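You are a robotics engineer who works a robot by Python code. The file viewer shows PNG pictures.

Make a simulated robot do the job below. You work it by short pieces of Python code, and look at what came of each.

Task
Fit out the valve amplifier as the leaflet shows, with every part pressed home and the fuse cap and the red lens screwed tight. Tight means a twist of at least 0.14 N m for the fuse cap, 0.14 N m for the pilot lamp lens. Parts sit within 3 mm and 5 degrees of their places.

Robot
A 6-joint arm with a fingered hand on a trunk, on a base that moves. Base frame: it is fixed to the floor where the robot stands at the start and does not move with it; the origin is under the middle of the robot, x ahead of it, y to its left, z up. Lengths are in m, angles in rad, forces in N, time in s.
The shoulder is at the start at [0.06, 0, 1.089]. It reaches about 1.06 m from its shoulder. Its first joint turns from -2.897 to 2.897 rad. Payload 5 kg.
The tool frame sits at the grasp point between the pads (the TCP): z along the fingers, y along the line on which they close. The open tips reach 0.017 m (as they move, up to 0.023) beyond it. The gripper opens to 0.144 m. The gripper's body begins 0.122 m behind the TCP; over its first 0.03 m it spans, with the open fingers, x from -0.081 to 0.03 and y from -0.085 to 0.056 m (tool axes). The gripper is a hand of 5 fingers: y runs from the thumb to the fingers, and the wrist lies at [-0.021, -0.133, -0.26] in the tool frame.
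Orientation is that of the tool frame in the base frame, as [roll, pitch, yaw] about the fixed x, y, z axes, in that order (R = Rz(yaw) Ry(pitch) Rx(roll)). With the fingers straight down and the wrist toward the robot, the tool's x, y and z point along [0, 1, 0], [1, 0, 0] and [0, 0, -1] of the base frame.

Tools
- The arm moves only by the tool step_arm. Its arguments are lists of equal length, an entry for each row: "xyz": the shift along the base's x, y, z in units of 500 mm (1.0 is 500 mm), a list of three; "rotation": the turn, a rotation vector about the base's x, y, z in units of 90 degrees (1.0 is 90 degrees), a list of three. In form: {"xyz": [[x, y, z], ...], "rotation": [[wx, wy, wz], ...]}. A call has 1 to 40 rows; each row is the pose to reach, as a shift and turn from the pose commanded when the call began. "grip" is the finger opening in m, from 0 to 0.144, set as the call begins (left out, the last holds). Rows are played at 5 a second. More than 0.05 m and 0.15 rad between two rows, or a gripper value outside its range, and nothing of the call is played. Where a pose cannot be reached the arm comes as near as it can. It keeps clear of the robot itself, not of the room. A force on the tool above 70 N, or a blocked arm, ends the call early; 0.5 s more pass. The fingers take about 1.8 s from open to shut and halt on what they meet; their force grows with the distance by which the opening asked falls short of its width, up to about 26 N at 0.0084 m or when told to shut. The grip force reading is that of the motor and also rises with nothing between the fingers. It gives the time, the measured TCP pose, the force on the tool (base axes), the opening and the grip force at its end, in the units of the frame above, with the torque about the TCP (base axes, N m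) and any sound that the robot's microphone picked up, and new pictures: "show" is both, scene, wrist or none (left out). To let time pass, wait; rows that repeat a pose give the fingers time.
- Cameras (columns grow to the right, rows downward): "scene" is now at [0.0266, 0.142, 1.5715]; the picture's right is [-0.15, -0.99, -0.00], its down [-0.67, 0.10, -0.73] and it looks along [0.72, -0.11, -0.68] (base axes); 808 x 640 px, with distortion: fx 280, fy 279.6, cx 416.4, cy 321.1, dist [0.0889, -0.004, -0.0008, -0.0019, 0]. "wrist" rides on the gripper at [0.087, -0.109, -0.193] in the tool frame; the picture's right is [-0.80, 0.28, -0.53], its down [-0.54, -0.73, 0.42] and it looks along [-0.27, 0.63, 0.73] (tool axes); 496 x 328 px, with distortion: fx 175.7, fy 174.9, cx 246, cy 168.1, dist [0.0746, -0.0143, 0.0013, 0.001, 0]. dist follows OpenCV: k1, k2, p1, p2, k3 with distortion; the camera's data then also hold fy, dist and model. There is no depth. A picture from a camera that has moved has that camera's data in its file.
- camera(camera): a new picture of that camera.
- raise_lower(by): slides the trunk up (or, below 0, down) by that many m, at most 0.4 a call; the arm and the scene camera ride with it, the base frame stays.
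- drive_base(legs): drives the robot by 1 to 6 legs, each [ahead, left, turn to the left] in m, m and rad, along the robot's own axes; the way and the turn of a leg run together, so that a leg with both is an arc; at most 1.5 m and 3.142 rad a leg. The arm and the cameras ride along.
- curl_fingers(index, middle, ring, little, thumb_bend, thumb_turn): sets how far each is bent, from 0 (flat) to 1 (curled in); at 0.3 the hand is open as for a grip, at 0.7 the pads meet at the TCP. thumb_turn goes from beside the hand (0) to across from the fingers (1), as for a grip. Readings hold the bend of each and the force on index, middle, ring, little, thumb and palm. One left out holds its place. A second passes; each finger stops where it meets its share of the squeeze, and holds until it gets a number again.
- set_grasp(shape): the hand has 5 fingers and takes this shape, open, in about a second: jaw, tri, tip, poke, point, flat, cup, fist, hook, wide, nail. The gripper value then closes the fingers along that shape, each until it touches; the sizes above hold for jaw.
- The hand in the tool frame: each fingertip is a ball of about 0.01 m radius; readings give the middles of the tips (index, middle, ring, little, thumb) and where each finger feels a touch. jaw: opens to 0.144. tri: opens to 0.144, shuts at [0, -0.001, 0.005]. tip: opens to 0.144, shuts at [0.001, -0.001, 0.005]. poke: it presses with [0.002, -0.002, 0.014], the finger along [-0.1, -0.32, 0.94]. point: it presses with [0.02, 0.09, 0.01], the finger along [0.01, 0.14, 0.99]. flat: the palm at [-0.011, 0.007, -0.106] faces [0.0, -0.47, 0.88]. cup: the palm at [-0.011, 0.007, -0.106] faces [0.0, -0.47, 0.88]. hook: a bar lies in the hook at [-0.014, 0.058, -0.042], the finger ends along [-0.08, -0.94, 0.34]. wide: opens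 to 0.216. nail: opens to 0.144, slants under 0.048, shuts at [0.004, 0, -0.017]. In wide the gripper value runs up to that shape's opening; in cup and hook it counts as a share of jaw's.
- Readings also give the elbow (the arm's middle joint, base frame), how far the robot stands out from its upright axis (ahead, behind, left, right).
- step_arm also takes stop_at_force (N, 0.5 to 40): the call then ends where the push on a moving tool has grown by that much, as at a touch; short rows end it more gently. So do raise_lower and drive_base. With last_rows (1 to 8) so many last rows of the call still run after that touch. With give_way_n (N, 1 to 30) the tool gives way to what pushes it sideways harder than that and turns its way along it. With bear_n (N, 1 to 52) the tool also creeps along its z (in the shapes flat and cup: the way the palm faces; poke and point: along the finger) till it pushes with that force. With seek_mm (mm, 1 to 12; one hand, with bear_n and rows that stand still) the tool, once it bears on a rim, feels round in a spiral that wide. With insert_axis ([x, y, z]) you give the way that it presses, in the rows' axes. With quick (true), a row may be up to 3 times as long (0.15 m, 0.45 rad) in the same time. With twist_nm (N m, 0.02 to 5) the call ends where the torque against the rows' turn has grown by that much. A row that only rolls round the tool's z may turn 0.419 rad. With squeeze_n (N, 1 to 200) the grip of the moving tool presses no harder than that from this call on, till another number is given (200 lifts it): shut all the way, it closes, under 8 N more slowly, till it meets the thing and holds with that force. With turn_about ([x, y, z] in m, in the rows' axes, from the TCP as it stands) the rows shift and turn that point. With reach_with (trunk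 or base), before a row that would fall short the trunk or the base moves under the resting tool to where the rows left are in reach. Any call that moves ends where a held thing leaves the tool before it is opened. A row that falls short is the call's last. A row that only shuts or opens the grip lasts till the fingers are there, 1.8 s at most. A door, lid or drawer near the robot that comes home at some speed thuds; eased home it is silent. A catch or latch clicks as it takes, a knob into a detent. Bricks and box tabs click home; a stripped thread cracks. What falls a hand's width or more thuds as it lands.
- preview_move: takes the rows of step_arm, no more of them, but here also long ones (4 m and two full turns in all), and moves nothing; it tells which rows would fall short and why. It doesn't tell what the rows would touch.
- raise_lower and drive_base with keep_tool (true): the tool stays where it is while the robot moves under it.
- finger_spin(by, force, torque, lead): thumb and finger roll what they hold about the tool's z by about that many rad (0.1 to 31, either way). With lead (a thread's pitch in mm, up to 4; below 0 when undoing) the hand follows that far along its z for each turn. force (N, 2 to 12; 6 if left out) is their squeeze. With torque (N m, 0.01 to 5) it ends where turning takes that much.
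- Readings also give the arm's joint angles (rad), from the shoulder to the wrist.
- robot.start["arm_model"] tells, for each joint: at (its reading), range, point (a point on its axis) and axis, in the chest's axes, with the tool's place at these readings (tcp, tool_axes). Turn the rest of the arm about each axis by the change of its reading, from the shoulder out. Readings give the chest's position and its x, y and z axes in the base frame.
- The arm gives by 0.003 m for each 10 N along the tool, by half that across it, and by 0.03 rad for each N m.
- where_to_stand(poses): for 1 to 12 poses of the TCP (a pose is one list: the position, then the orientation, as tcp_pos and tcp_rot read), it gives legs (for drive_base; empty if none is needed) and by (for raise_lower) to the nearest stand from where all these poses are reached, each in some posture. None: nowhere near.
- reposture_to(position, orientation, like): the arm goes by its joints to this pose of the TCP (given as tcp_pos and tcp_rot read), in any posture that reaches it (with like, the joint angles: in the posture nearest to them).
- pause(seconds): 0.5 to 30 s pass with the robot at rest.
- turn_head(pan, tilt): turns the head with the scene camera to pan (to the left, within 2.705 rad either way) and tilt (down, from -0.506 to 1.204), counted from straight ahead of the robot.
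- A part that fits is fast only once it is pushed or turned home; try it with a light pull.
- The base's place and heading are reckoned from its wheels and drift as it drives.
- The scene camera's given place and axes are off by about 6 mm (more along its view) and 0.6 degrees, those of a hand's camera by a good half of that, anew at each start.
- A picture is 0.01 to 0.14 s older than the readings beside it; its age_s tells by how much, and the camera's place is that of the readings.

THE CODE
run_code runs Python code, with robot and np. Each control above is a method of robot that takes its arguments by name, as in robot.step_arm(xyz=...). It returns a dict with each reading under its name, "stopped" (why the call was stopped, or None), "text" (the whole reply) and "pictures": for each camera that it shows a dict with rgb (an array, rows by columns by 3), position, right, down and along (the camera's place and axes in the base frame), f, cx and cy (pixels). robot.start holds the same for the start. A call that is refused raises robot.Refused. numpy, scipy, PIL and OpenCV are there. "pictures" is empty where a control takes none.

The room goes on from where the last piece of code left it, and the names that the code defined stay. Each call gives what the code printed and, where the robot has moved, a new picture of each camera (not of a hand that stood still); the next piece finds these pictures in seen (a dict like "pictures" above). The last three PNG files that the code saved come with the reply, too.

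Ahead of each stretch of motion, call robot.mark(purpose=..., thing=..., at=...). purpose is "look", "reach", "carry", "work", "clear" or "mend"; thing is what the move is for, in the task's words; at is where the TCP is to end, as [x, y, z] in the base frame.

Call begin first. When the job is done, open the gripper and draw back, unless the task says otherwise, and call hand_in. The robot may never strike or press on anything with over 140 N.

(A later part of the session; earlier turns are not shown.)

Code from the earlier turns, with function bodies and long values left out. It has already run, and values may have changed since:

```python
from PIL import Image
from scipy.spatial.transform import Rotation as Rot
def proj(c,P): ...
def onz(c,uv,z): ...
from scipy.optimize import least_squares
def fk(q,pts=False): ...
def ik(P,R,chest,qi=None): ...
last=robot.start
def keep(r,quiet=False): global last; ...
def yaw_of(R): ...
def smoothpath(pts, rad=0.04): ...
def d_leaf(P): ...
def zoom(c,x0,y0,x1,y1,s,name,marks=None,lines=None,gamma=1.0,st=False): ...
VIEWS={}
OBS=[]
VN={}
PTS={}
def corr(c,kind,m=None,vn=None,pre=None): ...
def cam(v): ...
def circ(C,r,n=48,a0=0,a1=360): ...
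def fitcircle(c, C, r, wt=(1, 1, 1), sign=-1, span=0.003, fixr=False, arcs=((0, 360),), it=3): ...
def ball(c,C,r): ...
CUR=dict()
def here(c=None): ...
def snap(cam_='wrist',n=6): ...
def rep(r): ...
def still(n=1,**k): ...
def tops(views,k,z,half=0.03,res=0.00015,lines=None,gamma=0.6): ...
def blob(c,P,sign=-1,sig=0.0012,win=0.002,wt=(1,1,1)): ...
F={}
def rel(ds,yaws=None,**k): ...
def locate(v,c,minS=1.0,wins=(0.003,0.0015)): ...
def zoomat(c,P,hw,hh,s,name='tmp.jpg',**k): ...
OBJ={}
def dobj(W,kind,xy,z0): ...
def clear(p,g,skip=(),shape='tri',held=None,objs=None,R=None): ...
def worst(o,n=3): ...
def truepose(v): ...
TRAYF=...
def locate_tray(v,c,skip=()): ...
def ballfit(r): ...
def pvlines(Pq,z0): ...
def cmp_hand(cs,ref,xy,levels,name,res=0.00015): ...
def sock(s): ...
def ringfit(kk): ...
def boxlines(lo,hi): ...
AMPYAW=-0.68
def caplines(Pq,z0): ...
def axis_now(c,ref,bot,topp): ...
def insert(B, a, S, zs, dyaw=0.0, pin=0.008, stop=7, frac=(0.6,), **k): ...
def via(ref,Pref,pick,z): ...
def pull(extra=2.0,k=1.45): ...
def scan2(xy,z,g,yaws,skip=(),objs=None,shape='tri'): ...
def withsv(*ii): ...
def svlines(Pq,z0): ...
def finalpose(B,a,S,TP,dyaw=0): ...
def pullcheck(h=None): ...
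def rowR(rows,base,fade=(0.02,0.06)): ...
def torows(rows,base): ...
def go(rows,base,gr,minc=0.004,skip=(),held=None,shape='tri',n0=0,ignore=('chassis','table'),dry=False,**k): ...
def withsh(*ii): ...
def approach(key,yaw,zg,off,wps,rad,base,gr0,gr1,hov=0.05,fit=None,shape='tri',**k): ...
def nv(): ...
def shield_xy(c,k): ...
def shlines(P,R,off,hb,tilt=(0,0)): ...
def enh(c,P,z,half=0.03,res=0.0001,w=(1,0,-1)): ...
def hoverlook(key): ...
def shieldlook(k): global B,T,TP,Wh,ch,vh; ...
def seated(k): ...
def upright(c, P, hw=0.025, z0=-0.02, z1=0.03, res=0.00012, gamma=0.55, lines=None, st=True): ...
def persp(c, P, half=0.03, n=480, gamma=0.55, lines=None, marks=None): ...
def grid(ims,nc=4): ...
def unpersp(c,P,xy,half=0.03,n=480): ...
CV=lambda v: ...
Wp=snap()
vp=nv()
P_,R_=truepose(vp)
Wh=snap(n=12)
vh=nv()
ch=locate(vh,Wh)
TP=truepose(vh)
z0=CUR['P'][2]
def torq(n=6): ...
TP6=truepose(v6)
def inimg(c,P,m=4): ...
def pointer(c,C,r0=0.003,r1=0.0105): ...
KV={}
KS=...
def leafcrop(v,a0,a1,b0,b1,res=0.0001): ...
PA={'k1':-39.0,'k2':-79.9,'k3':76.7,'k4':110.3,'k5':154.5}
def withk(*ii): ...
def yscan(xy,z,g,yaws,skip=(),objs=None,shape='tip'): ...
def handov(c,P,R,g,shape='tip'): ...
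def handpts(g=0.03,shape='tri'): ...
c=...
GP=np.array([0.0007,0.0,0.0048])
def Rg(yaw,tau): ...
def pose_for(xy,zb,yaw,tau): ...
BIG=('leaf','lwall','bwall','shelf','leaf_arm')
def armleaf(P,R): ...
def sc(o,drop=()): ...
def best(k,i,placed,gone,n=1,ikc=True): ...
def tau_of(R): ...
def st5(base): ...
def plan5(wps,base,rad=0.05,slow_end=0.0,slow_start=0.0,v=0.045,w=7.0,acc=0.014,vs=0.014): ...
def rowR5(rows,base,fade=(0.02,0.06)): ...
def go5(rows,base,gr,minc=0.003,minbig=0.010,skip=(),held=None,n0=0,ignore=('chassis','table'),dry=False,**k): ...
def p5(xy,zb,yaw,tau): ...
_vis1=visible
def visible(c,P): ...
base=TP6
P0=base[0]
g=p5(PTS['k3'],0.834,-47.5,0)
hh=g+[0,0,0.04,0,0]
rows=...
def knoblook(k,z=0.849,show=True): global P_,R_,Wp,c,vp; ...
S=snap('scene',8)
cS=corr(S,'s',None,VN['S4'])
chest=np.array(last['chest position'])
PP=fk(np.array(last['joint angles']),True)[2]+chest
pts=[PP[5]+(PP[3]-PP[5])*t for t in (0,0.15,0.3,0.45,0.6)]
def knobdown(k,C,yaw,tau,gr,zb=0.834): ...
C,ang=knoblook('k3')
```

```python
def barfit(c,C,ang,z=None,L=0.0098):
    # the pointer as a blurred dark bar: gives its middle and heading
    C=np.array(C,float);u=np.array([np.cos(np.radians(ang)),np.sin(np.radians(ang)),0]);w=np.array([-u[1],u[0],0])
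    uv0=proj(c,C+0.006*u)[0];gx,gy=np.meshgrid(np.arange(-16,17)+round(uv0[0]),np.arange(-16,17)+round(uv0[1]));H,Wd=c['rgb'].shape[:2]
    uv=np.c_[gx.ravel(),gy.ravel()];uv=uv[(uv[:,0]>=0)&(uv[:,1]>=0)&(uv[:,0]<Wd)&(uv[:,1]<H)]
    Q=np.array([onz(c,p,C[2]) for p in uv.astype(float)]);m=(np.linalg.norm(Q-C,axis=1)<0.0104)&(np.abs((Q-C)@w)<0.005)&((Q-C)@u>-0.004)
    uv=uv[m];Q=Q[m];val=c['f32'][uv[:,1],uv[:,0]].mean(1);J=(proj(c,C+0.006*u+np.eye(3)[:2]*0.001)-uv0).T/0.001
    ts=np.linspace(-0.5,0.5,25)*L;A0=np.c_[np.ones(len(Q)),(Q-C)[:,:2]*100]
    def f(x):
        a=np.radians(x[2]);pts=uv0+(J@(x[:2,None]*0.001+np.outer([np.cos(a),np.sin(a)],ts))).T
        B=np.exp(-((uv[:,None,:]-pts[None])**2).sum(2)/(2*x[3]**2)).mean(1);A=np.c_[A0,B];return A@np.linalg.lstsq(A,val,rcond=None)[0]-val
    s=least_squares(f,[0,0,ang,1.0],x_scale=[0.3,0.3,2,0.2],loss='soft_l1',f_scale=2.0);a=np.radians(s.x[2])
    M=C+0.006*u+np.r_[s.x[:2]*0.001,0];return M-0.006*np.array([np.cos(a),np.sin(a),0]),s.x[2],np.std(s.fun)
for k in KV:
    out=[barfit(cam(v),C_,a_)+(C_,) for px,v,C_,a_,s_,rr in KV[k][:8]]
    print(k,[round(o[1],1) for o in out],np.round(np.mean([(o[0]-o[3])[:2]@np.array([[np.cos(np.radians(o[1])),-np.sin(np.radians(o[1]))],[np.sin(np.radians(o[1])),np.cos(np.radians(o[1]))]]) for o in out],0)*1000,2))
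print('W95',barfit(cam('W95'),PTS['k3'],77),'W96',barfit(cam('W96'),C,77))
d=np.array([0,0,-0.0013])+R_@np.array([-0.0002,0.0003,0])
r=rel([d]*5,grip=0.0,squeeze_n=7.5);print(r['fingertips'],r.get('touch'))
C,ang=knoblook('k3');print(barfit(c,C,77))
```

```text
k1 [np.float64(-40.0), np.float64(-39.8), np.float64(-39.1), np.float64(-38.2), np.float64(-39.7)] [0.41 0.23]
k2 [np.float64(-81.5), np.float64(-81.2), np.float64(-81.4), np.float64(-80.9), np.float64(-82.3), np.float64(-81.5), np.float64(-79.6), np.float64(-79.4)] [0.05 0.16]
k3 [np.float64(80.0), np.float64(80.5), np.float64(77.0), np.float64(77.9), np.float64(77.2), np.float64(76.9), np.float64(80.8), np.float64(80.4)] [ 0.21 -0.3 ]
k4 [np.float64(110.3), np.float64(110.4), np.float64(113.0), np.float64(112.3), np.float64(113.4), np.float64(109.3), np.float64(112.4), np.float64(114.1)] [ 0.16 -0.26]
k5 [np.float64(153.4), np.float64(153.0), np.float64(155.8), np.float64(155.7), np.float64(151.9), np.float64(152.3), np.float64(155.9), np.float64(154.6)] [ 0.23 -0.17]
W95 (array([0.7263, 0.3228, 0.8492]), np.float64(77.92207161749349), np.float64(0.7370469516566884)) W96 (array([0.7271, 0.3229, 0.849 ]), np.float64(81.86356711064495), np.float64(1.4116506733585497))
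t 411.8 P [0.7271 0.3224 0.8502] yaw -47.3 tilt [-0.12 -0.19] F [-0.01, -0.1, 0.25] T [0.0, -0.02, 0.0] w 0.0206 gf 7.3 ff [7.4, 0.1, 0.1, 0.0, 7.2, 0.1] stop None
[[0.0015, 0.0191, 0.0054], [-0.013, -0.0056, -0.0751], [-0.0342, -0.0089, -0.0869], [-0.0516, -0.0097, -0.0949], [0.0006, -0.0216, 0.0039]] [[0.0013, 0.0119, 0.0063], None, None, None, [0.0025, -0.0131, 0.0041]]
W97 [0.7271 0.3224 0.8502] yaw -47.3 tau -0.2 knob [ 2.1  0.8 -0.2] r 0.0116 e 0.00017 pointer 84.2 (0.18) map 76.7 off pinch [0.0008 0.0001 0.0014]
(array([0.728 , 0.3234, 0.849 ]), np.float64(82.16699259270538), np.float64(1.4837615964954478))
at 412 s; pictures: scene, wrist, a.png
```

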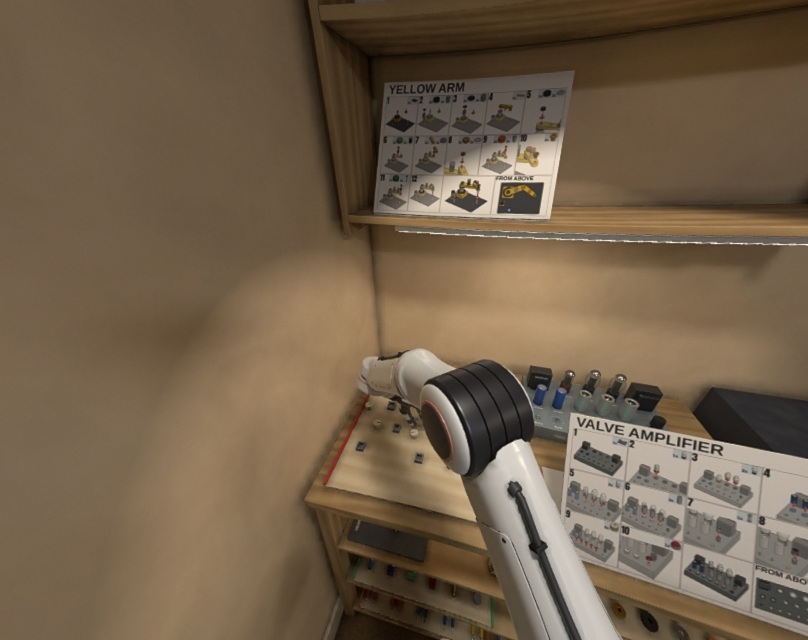

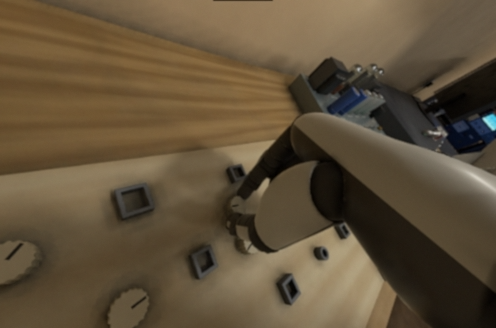

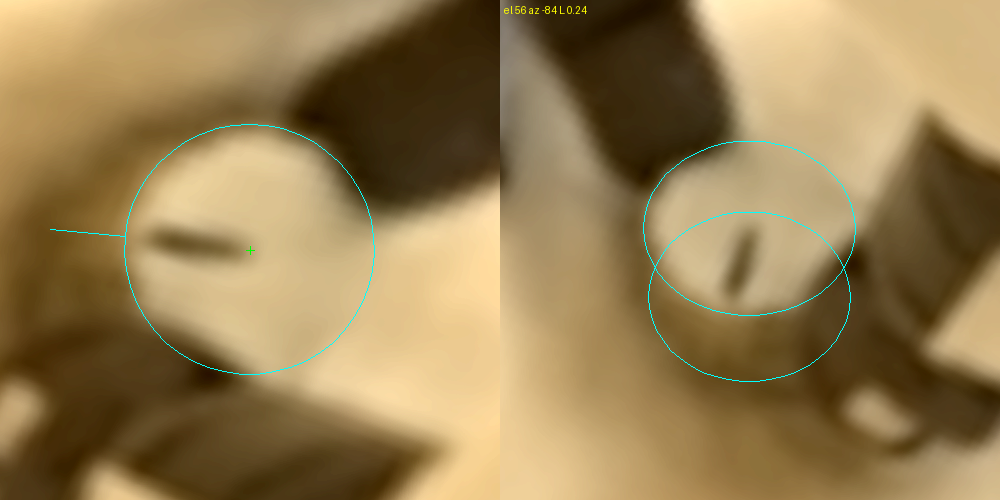

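```python
PA.update(k1=-39.3,k2=-80.6,k3=78.0,k4=111.0,k5=154.3)
def knobcarry(k,i,C,wps_fn,tau,rad=0.05,dry=False,zb=0.897,**kw):
    global HK,hK
    if k in OBJ:
        OBJ.pop(k);TRAYF.pop(k,None)
        HK=dict(top=R_.T@(np.r_[C[:2],0.849]-P_),ax=R_.T@np.array([0,0,1.]),ptr=R_.T@np.array([np.cos(np.radians(PA[k])),np.sin(np.radians(PA[k])),0]),ref=c,C=np.r_[C[:2],0.849],pa=PA[k],k=k)
    yaw=yaw_of(R_)+AMPYAW-PA[k];R=Rg(yaw,tau)
    hK=np.r_[np.r_[KS[i],zb+0.015]-R@HK['top'],yaw,tau];print('hover',hK)
    rows=plan5(wps_fn(hK)+[hK],(P_,R_),rad=rad,slow_start=0.008,slow_end=0.012)
    if not dry: robot.mark(purpose='carry',thing='knob',at=hK[:3].tolist())
    return go5(rows,(P_,R_),0.022,held=(0.0125,0.010),dry=dry,**kw)
def knobhover(i):
    global Wh,vh,ch,TP,Tk,Bk,ak,pk
    Wh=snap(n=14);vh=nv();ch=locate(vh,Wh);TP=truepose(vh);P,R=TP
    Tk=P+R@HK['top'];ak=R@HK['ax'];Bk=Tk-ak*0.015;pv=R@HK['ptr'];pk=np.degrees(np.arctan2(pv[1],pv[0]))
    print(vh,P,'yaw %.1f'%yaw_of(R),'bottom',Bk,'off',np.round((Bk[:2]-KS[i])*1000,1),'axis',np.round(np.degrees(ak[:2]),2),'pointer %.1f'%pk)
    b0=barfit(HK['ref'],HK['C'],HK['pa']);b1=barfit(ch,Tk,pk)
    d0=b0[0]-HK['C'];d0=Rot.from_euler('z',pk-HK['pa'],degrees=True).apply(d0)
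    print('bar now',np.round((b1[0]-Tk)[:2]*1000,2),'%.1f'%(b1[1]-pk),'at the pick',np.round(d0[:2]*1000,2),'%.1f'%(b0[1]-HK['pa']),last.get('touch'))
    Ls=[circ(Tk,0.0122),circ(Bk,0.0122),circ(np.r_[KS[i],0.8796],0.006),circ(np.r_[KS[i],0.889],0.003),[Tk+0.0125*pv,Tk+0.018*pv]]
    Image.fromarray(np.hstack([persp(ch,Bk,half=0.03,n=600,gamma=0.7,lines=Ls),persp(ch,Bk,half=0.03,n=600,gamma=0.7),tops([ch],Tk,Tk[2],half=0.03,res=0.0001,gamma=0.8,lines=Ls[:1]+Ls[-1:])])).save('a.png')
Ck=C-np.r_[R_[:2,:2]@[0.0000,0.0003],0]
w=lambda h:[[P_[0],P_[1],0.92,yaw_of(R_),0],[0.795,0.08,1.0,-85,0],[0.805,-0.10,1.0,-112,0],[h[0],h[1]+0.002,0.985,h[3],0]]
r=knobcarry('k3',4,Ck,w,0,squeeze_n=16)
knobhover(4)
```

```text
hover [   0.8076   -0.2323    0.9132 -125.97      0.    ]
rows 19 ikerr 0.0000 [('k4', 12, 0), ('K4', 13, 18), ('S2', 22, 18), ('K3', 25, 18), ('K5', 27, 18)] big [] min|q6| 1.23 dq [0.07 0.07 0.   0.08 0.03 0.07 0.06] qend [ 0.16  0.93  0.    0.97 -1.18  1.91  1.52]
t 416.8 P [ 0.8095 -0.2343  0.9118] yaw -125.9 tilt [ 0.22 -0.07] F [0.0, 0.5, 1.0] T [-0.01, 0.02, 0.01] w 0.018 gf 15.9 ff [14.7, 0.1, 0.0, 0.0, 14.9, 0.0] stop None
   aim [   0.8076   -0.2323    0.9132 -125.97      0.    ] err [ 1.9 -2.  -1.4]
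W98 pnp [-3.2 -0.3 -0.4 -0.6 -0.6 -1.8] rms 0.14 n 24
W98 [ 0.8063 -0.2346  0.9114] yaw -126.0 bottom [ 0.8077 -0.2353  0.8953] off [-1.2 -2.3] axis [-0.47  0.19] pointer -0.7
bar now [-0.08 -0.21] 3.3 at the pick [-0.26  0.05] 4.1 [[0.0013, 0.0117, 0.0061], None, None, None, [0.0018, -0.0131, 0.0044]]
at 417 s; pictures: scene, wrist, a.png
```

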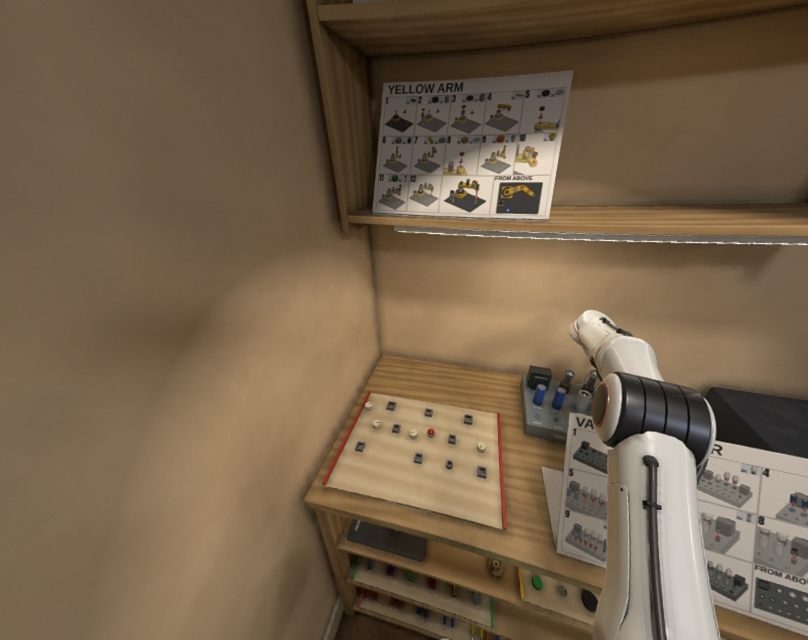

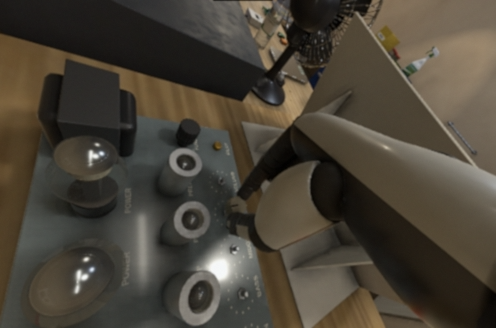

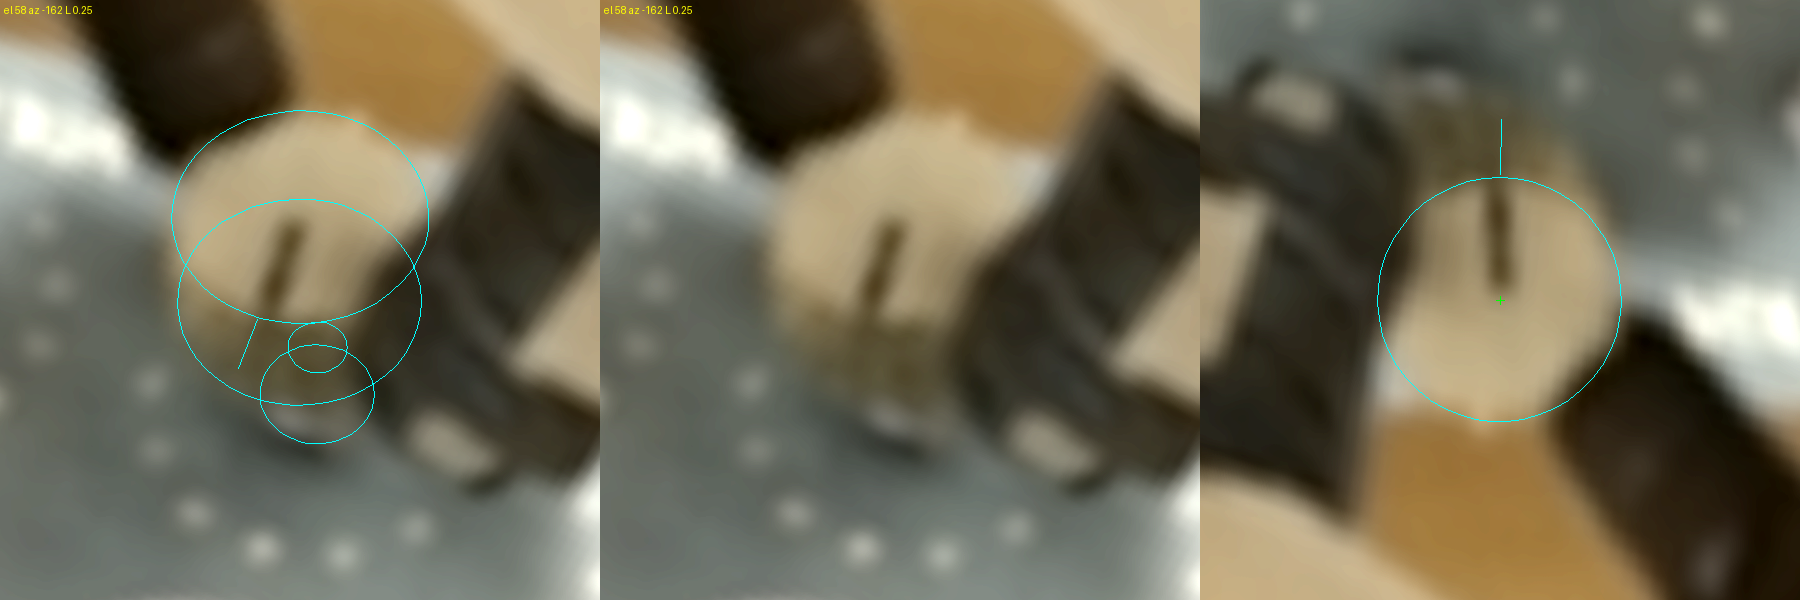

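```python
def dotcheck(i,c):
    out=[]
    for j in range(11):
        n='d%d_%d'%(i,j);B_,s=blob(c,PTS[n],1,win=0.002)
        if B_ is not None and s>0.6: out.append((j,np.round((B_-PTS[n])[:2]*1000,1).tolist(),round(float(s),1)))
    print(out)
    Image.fromarray(persp(c,np.r_[KS[i],0.8766],half=0.035,n=800,gamma=0.6,marks=[PTS['d%d_%d'%(i,j)] for j in range(11)])).save('b.png')
dotcheck(4,ch)
print([(o[1],np.round(proj(ch,PTS[o[1]])[0]-o[2],2).tolist()) for o in OBS if o[0]==vh])
```

```text
[(1, [-1.3, -0.2], 0.7), (2, [-1.6, -0.1], 4.4), (3, [0.3, -0.3], 3.7), (4, [-0.1, -0.2], 4.8), (5, [-0.1, -0.2], 6.3), (6, [0.2, -0.1], 4.5), (7, [0.1, 0.0], 2.8), (8, [0.4, -0.2], 3.4), (9, [-0.7, -0.4], 1.3), (10, [1.4, -0.2], 3.6)]
[('d2_1', [-0.06, -0.0]), ('d2_2', [-0.07, 0.02]), ('d2_3', [0.11, 0.04]), ('d2_4', [-0.1, 0.06]), ('d2_5', [0.02, 0.01]), ('d2_6', [0.06, -0.03]), ('d2_7', [-0.03, 0.05]), ('d2_8', [0.03, -0.1]), ('d3_2', [-0.03, 0.1]), ('d3_3', [0.53, -0.15]), ('d3_4', [0.18, -0.55]), ('d3_5', [0.08, 0.2]), ('d2_0', [-0.18, 0.01]), ('d2_9', [-0.06, 0.07]), ('d2_10', [-0.04, -0.0]), ('d3_1', [-0.11, 0.01]), ('d5_3', [-0.1, -0.09]), ('d5_4', [0.08, -0.03]), ('d5_5', [-0.14, -0.06]), ('d5_6', [-0.03, 0.04]), ('d5_7', [-0.09, -0.15]), ('d5_8', [-0.04, 0.14]), ('d5_9', [0.07, 0.0]), ('d5_10', [0.21, 0.19])]
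at 417 s; pictures: b.png
```

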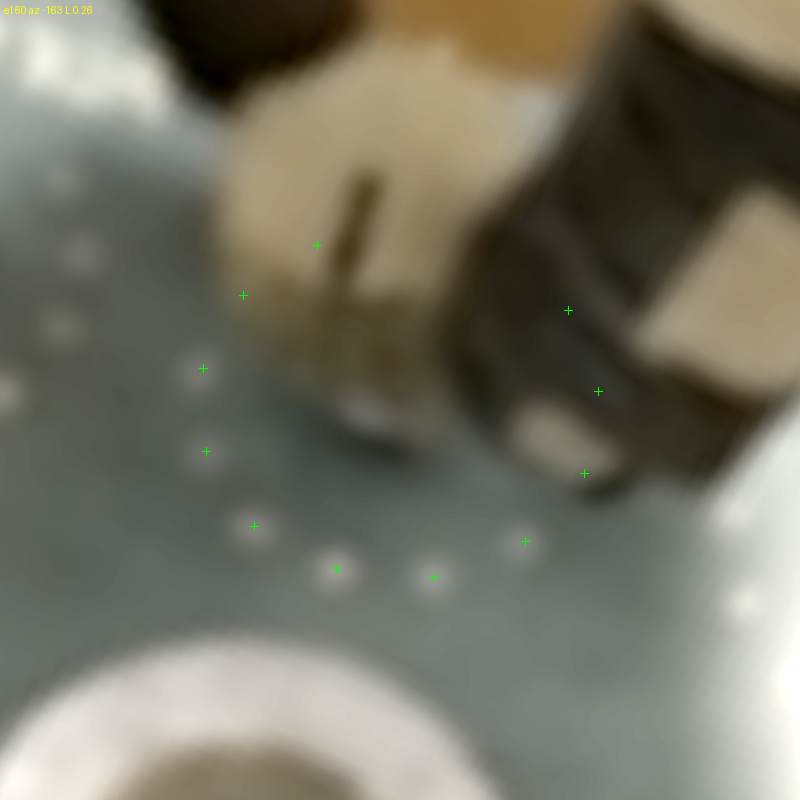

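```python
def knobdownon(i,dB=(0,0),dyaw=0.0):
    global z0
    robot.mark(purpose='carry',thing='knob',at=[hK[0],hK[1],0.895])
    z0=CUR['P'][2];g0=(Bk[2]-0.889)*1000
    r=insert(Bk+np.r_[dB,0],ak,np.r_[KS[i],0.889],[g0*0.2,g0*0.5,g0*0.8,g0+1,g0+3,g0+5.5,g0+8,g0+10.5,g0+13],dyaw=dyaw,pin=0.0,stop=3,frac=(0.7,))
    print('bottom z %.4f'%(Bk[2]+CUR['P'][2]-z0),r.get('touch'));return r
r=knobdownon(4,dB=(0.0001,-0.0002))
knobhover(4)
```

```text
shift [ 1.1  2.5 -6.3] turn [0.19 0.47 0.  ]
t 418.6 P [ 0.8085 -0.2322  0.9046] yaw -125.9 tilt [-0.08  0.34] F [-1.3, -1.7, -0.6] T [-0.06, 0.04, -0.01] w 0.0174 gf 15.5 ff [16.4, 0.1, 0.0, 0.1, 14.6, 0.0] stop stopped in row 7: the force on the tool changed by as much as was asked; the commanded pose now lies on the row's line, as far along as the tool got
    {'stopped in row 7': "the force on the tool changed by as much as was asked; the commanded pose now lies on the row's line, as far along as the tool got"}
bottom z 0.8881 [[0.0023, 0.0131, 0.0059], None, None, None, [0.0016, -0.0122, 0.0041]]
W99 pnp [-1.5  0.4 -1.3 -1.4  0.5 -1.7] rms 0.09 n 24
W99 [ 0.807  -0.2318  0.9033] yaw -126.0 bottom [ 0.8083 -0.2325  0.8871] off [-0.6  0.5] axis [-0.11 -0.17] pointer -0.7
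bar now [-1.23 -1.12] -0.5 at the pick [-0.26  0.05] 4.1 [[0.0023, 0.0131, 0.0059], None, None, None, [0.0016, -0.0122, 0.0041]]
at 419 s; pictures: scene, wrist, a.png
```

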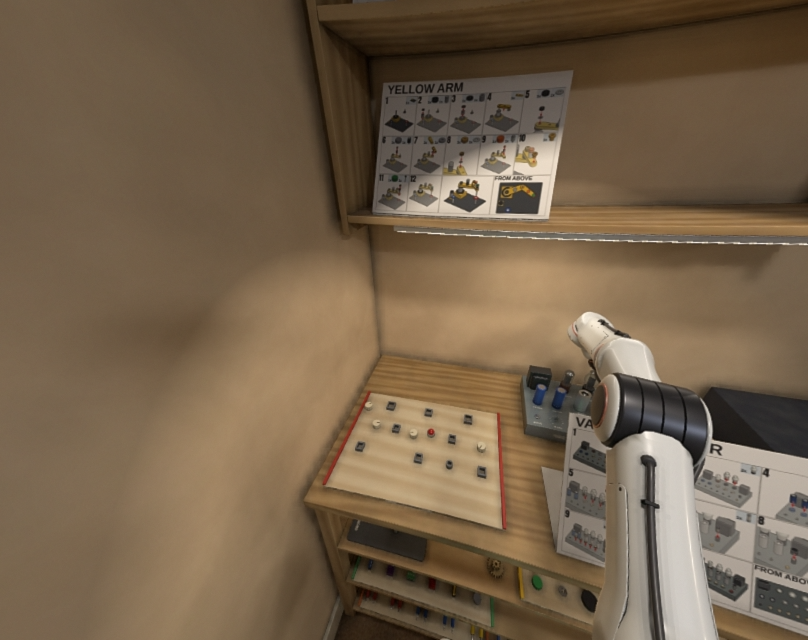

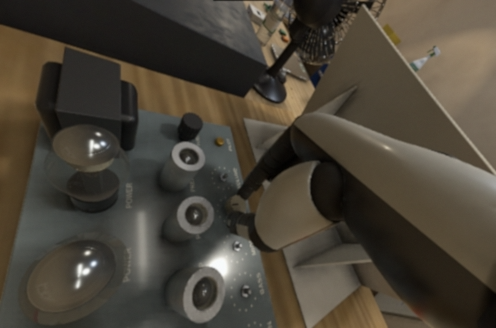

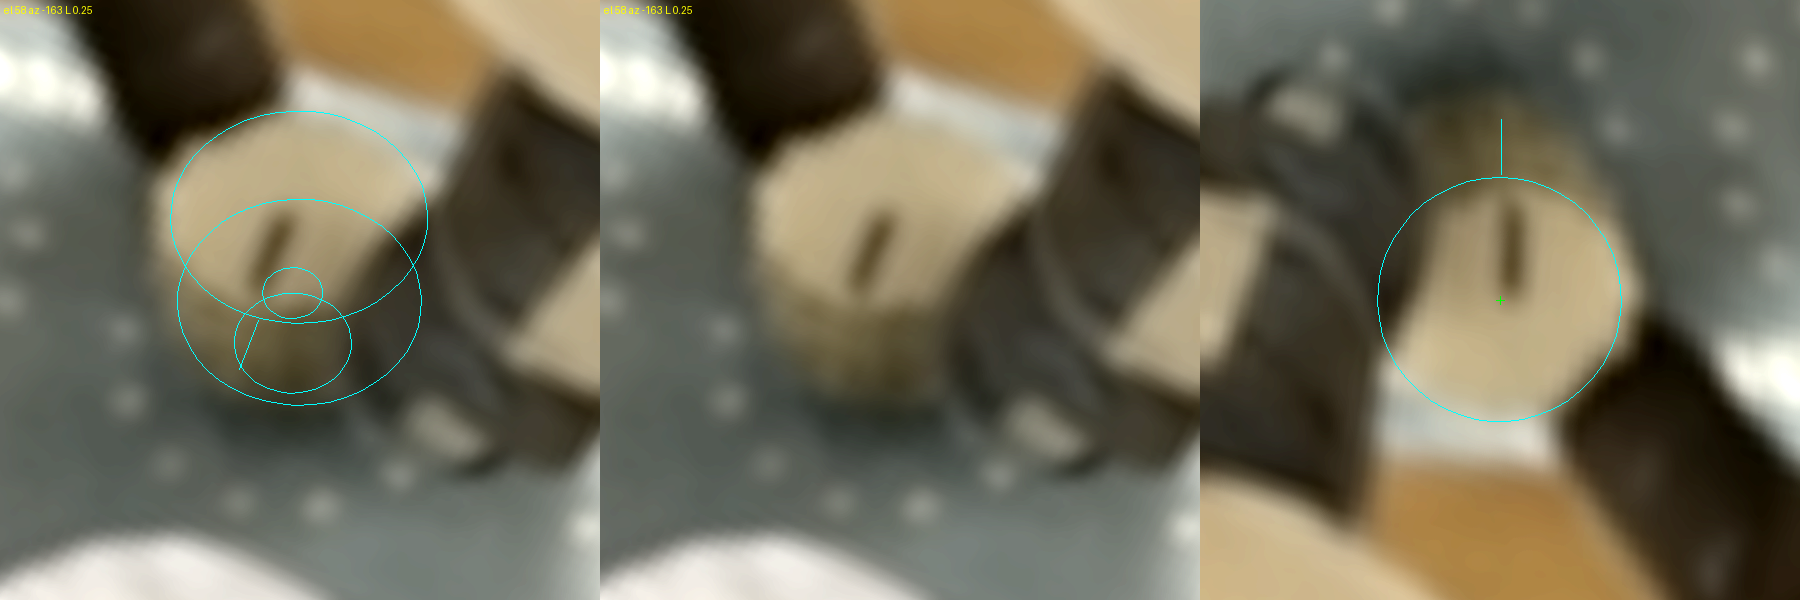

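```python
ims=[]
for v in ('W97','W98','W99'):
    zoom(cam(v),218,184,258,228,16,'tmp.jpg',gamma=0.7,st=True);ims.append(np.array(Image.open('tmp.jpg')))
Image.fromarray(np.hstack(ims)).save('b.png')
r=keep(robot.pause(seconds=0.5),True);print(r['mean force'],r['wrist_torque'],r['fingertips'],r['touch'],r['finger forces'],r['width'])
```

```text
[-0.74, -1.94, -0.96] [-0.05, 0.04, 0.02] [[0.0002, 0.0198, 0.0061], [-0.0116, -0.0024, -0.0827], [-0.036, -0.0062, -0.0931], [-0.0516, -0.0081, -0.1002], [-0.0005, -0.0191, 0.0039]] [[0.0028, 0.0133, 0.006], None, None, None, [0.0019, -0.0119, 0.0042]] [16.5, 0.0, 0.0, 0.0, 14.4, 0.0] 0.0174
at 419 s; pictures: scene, wrist, b.png
```

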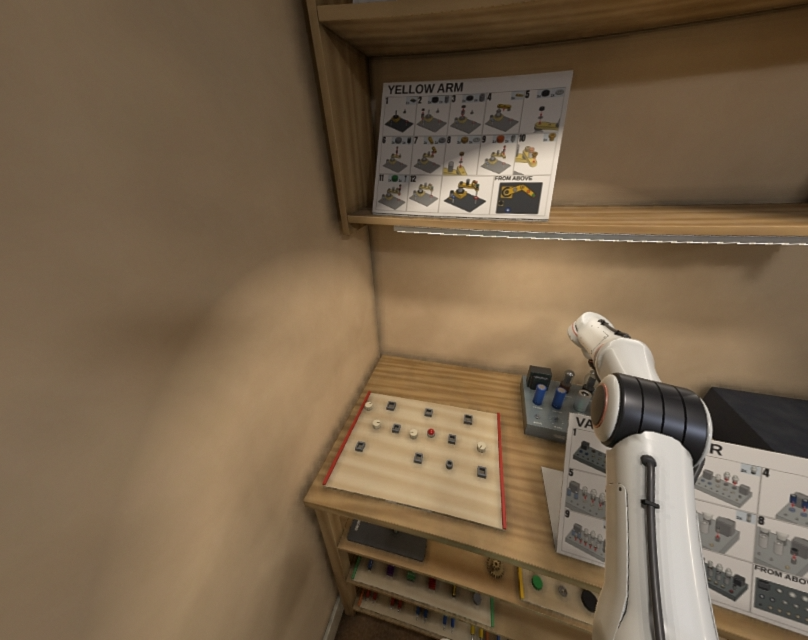

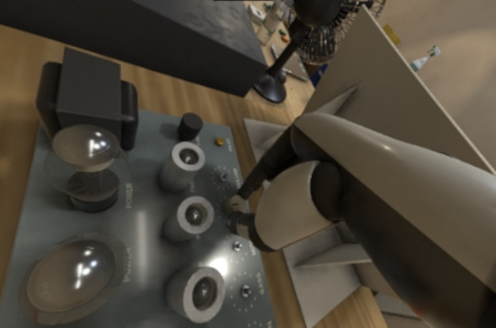

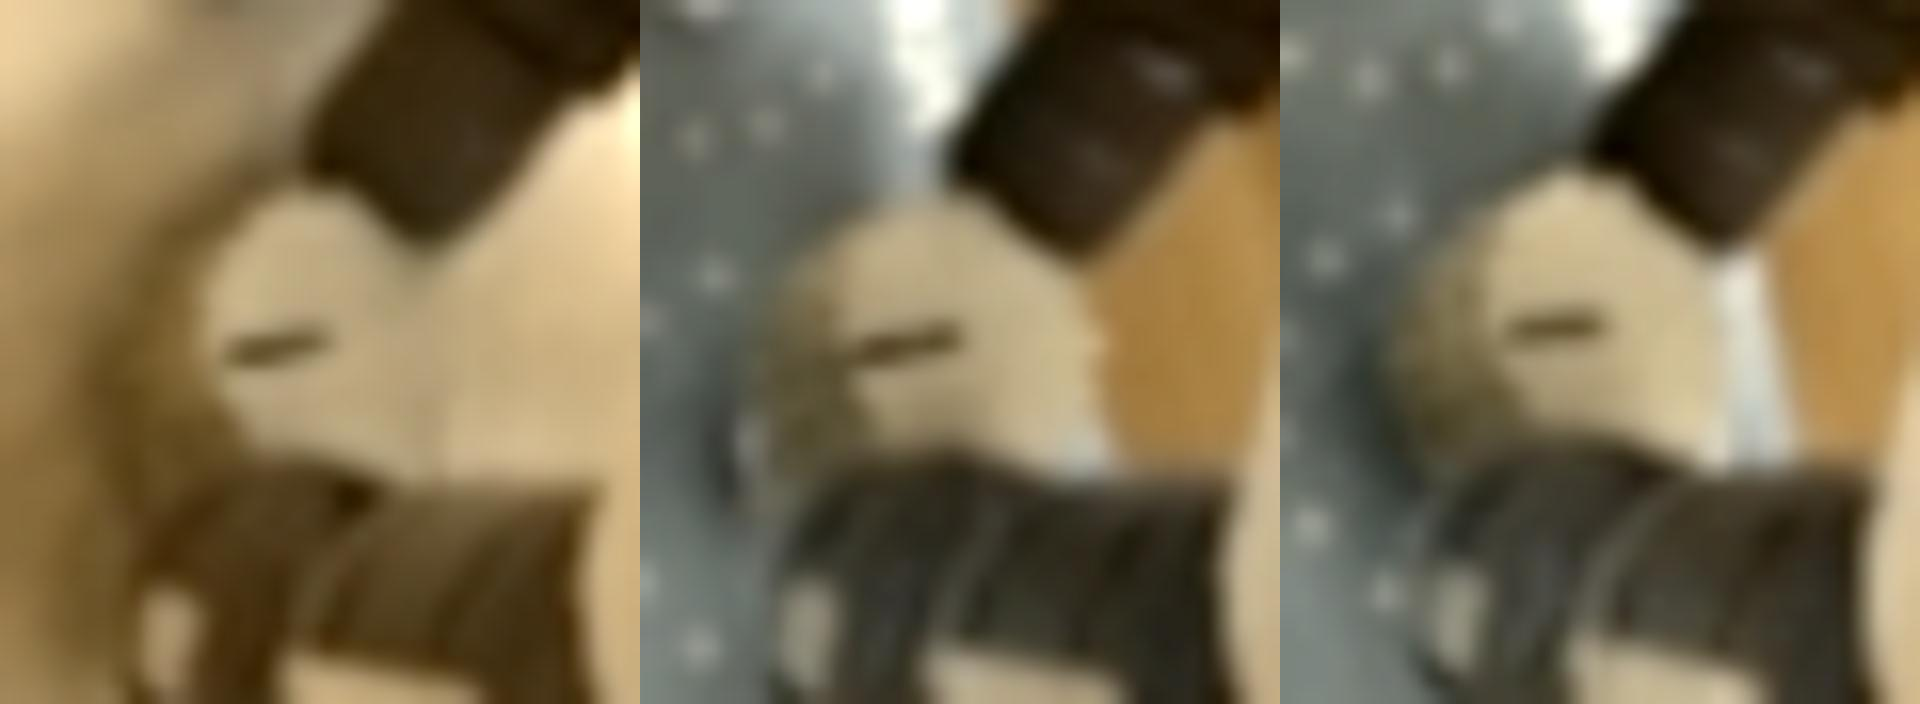

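```python
robot.mark(purpose='work',thing='knob',at=[hK[0],hK[1],0.895])
d=[0.0005,-0.0013,0]
z1=CUR['P'][2]
r=rel([d]*5,bear_n=7,insert_axis=[0,0,-1]);print(r['force'],(z1-CUR['P'][2])*1000,r.get('touch'))
knobhover(4)
ims=[]
for v in ('W98','W99',vh):
    zoom(cam(v),218,184,258,228,16,'tmp.jpg',gamma=0.7,st=True);ims.append(np.array(Image.open('tmp.jpg')))
Image.fromarray(np.hstack(ims)).save('b.png')
```

```text
t 420.4 P [ 0.8085 -0.2329  0.8961] yaw -125.9 tilt [-0.03  0.33] F [-2.5, -0.06, 2.06] T [-0.03, 0.03, 0.01] w 0.0171 gf 15.8 ff [16.2, 0.0, 0.0, 0.1, 14.2, 0.0] stop None
    {'heard': 'snap'}
[-2.6, 0.2, 3.2] 8.510005472290306 [[0.0013, 0.0134, 0.0059], None, None, None, [0.0013, -0.0126, 0.0033]]
W100 pnp [-1.   0.1 -0.3 -1.2  1.2 -2.1] rms 0.09 n 22
W100 [ 0.8075 -0.2327  0.8958] yaw -126.1 bottom [ 0.8089 -0.2334  0.8796] off [-0.  -0.4] axis [-0.11 -0.17] pointer -0.8
bar now [-1.54 -0.58] 1.6 at the pick [-0.26  0.05] 4.1 [[0.0013, 0.0134, 0.0059], None, None, None, [0.0013, -0.0126, 0.0033]]
at 420 s; pictures: scene, wrist, a.png, b.png
```

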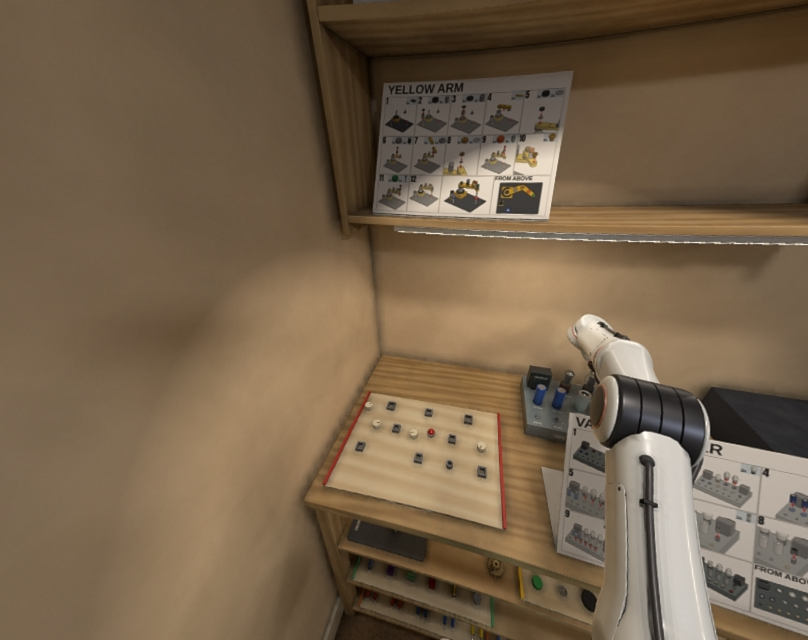

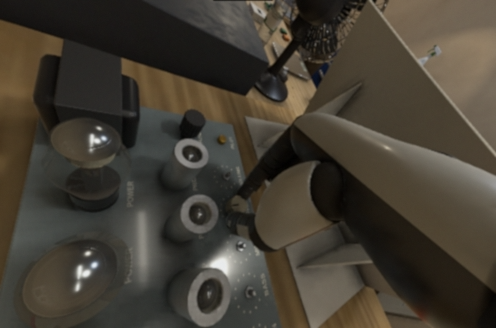

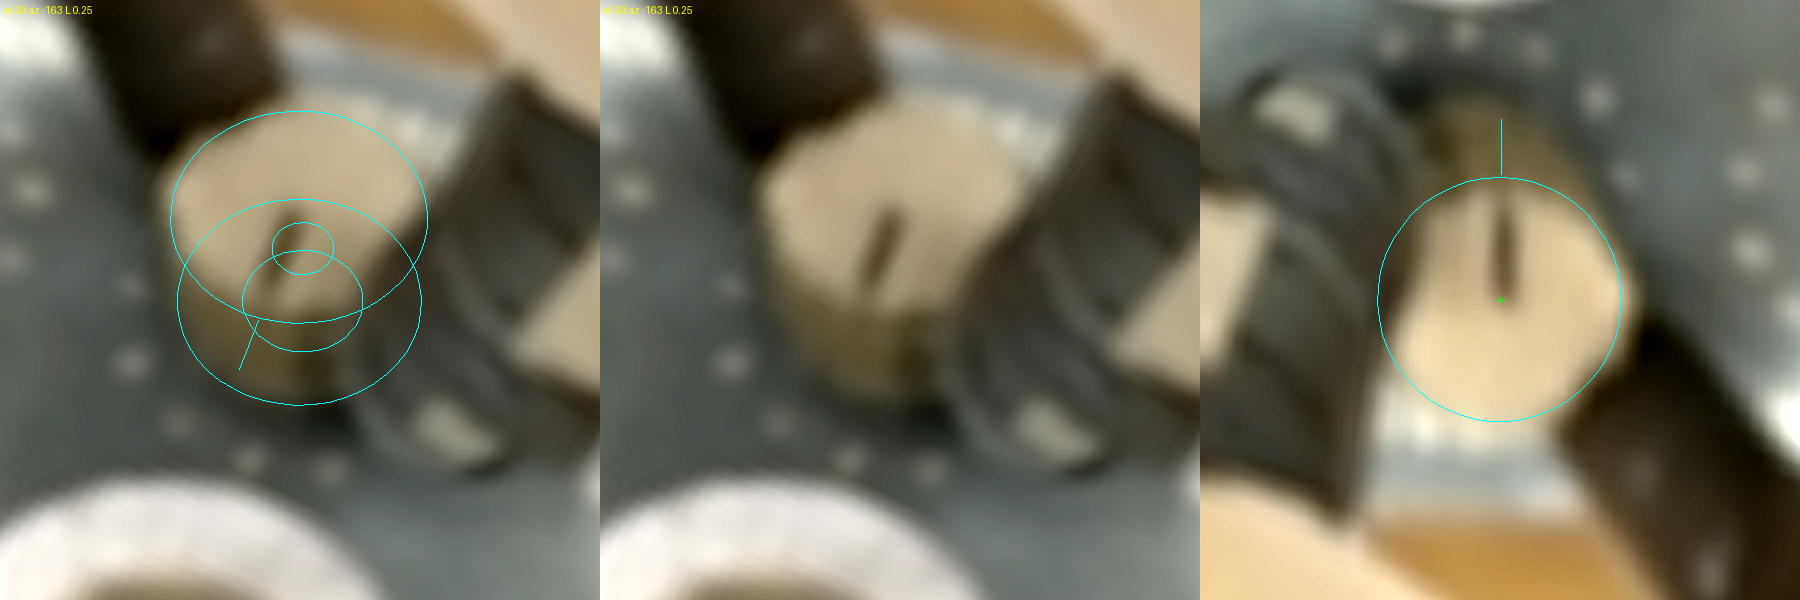

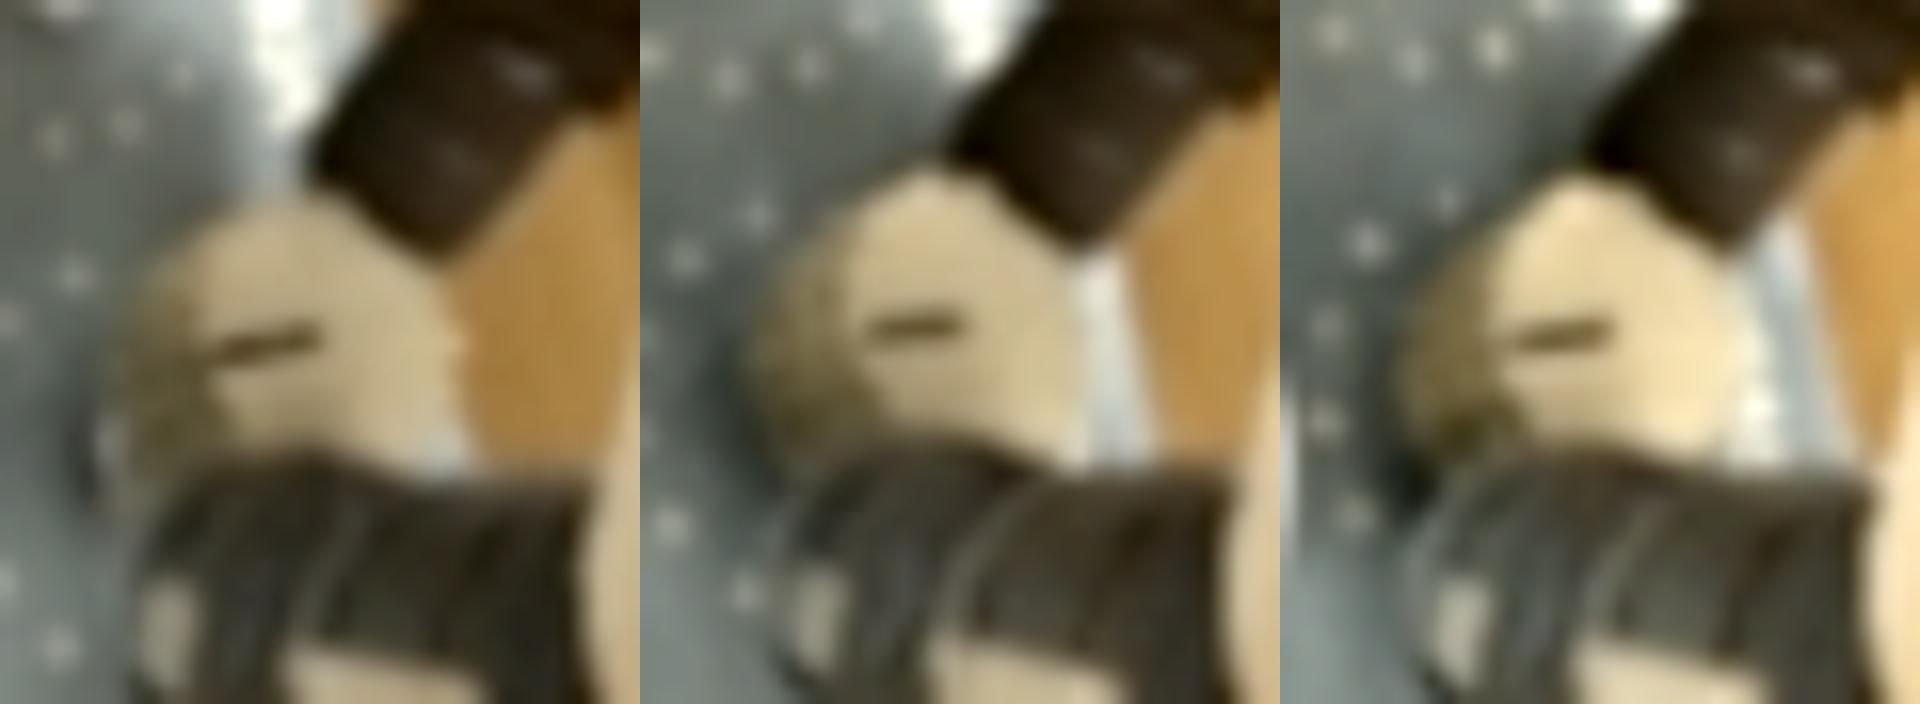

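```python
z1=CUR['P'][2]
r=still(3,bear_n=11,insert_axis=[0,0,-1]);print(r['force'],(z1-CUR['P'][2])*1000,r.get('touch'))
knobhover(4)
Fz,dz=pullcheck((last['force'][2]+2.5)/1450)
knobhover(4)
```

```text
t 421.4 P [ 0.809  -0.2312  0.8949] yaw -126.0 tilt [-0.08  0.15] F [-4.51, 0.24, 8.68] T [-0.04, 0.08, -0.01] w 0.0175 gf 16.4 ff [18.8, 0.0, 0.0, 0.0, 15.9, 0.0] stop None
[-6.0, 0.7, 11.1] 1.1665420686021166 [[0.0009, 0.0129, 0.0056], None, None, None, [0.0007, -0.0126, 0.0038]]
W101 pnp [-1.3 -1.2 -0.1 -1.4  0.6 -1.2] rms 0.07 n 22
W101 [ 0.8077 -0.2324  0.8949] yaw -126.1 bottom [ 0.809  -0.2331  0.8787] off [ 0.1 -0.1] axis [-0.1   0.02] pointer -0.8
bar now [-2.23 -0.85] 2.0 at the pick [-0.26  0.05] 4.1 [[0.0009, 0.0129, 0.0056], None, None, None, [0.0007, -0.0126, 0.0038]]
t 422.2 P [ 0.8095 -0.232   0.8965] yaw -126.1 tilt [-0.47  0.36] F [-4.2, -0.8, -4.7] T [-0.09, 0.09, 0.02] w 0.0172 gf 16.3 ff [16.4, 0.0, 0.1, 0.0, 14.1, 0.0] stop None
pull: Fz -4.7, hand rose 1.6 mm of 9.4
W102 pnp [-2.2 -0.3 -0.1 -1.6  0.7 -0.9] rms 0.08 n 22
W102 [ 0.8073 -0.2323  0.8964] yaw -126.1 bottom [ 0.8085 -0.2329  0.8802] off [-0.4  0.1] axis [ 0.29 -0.18] pointer -0.8
bar now [-0.72 -0.65] 0.7 at the pick [-0.26  0.05] 4.1 [[0.0013, 0.0134, 0.0054], None, None, None, [0.0024, -0.0123, 0.0043]]
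at 422 s; pictures: scene, wrist, a.png
```

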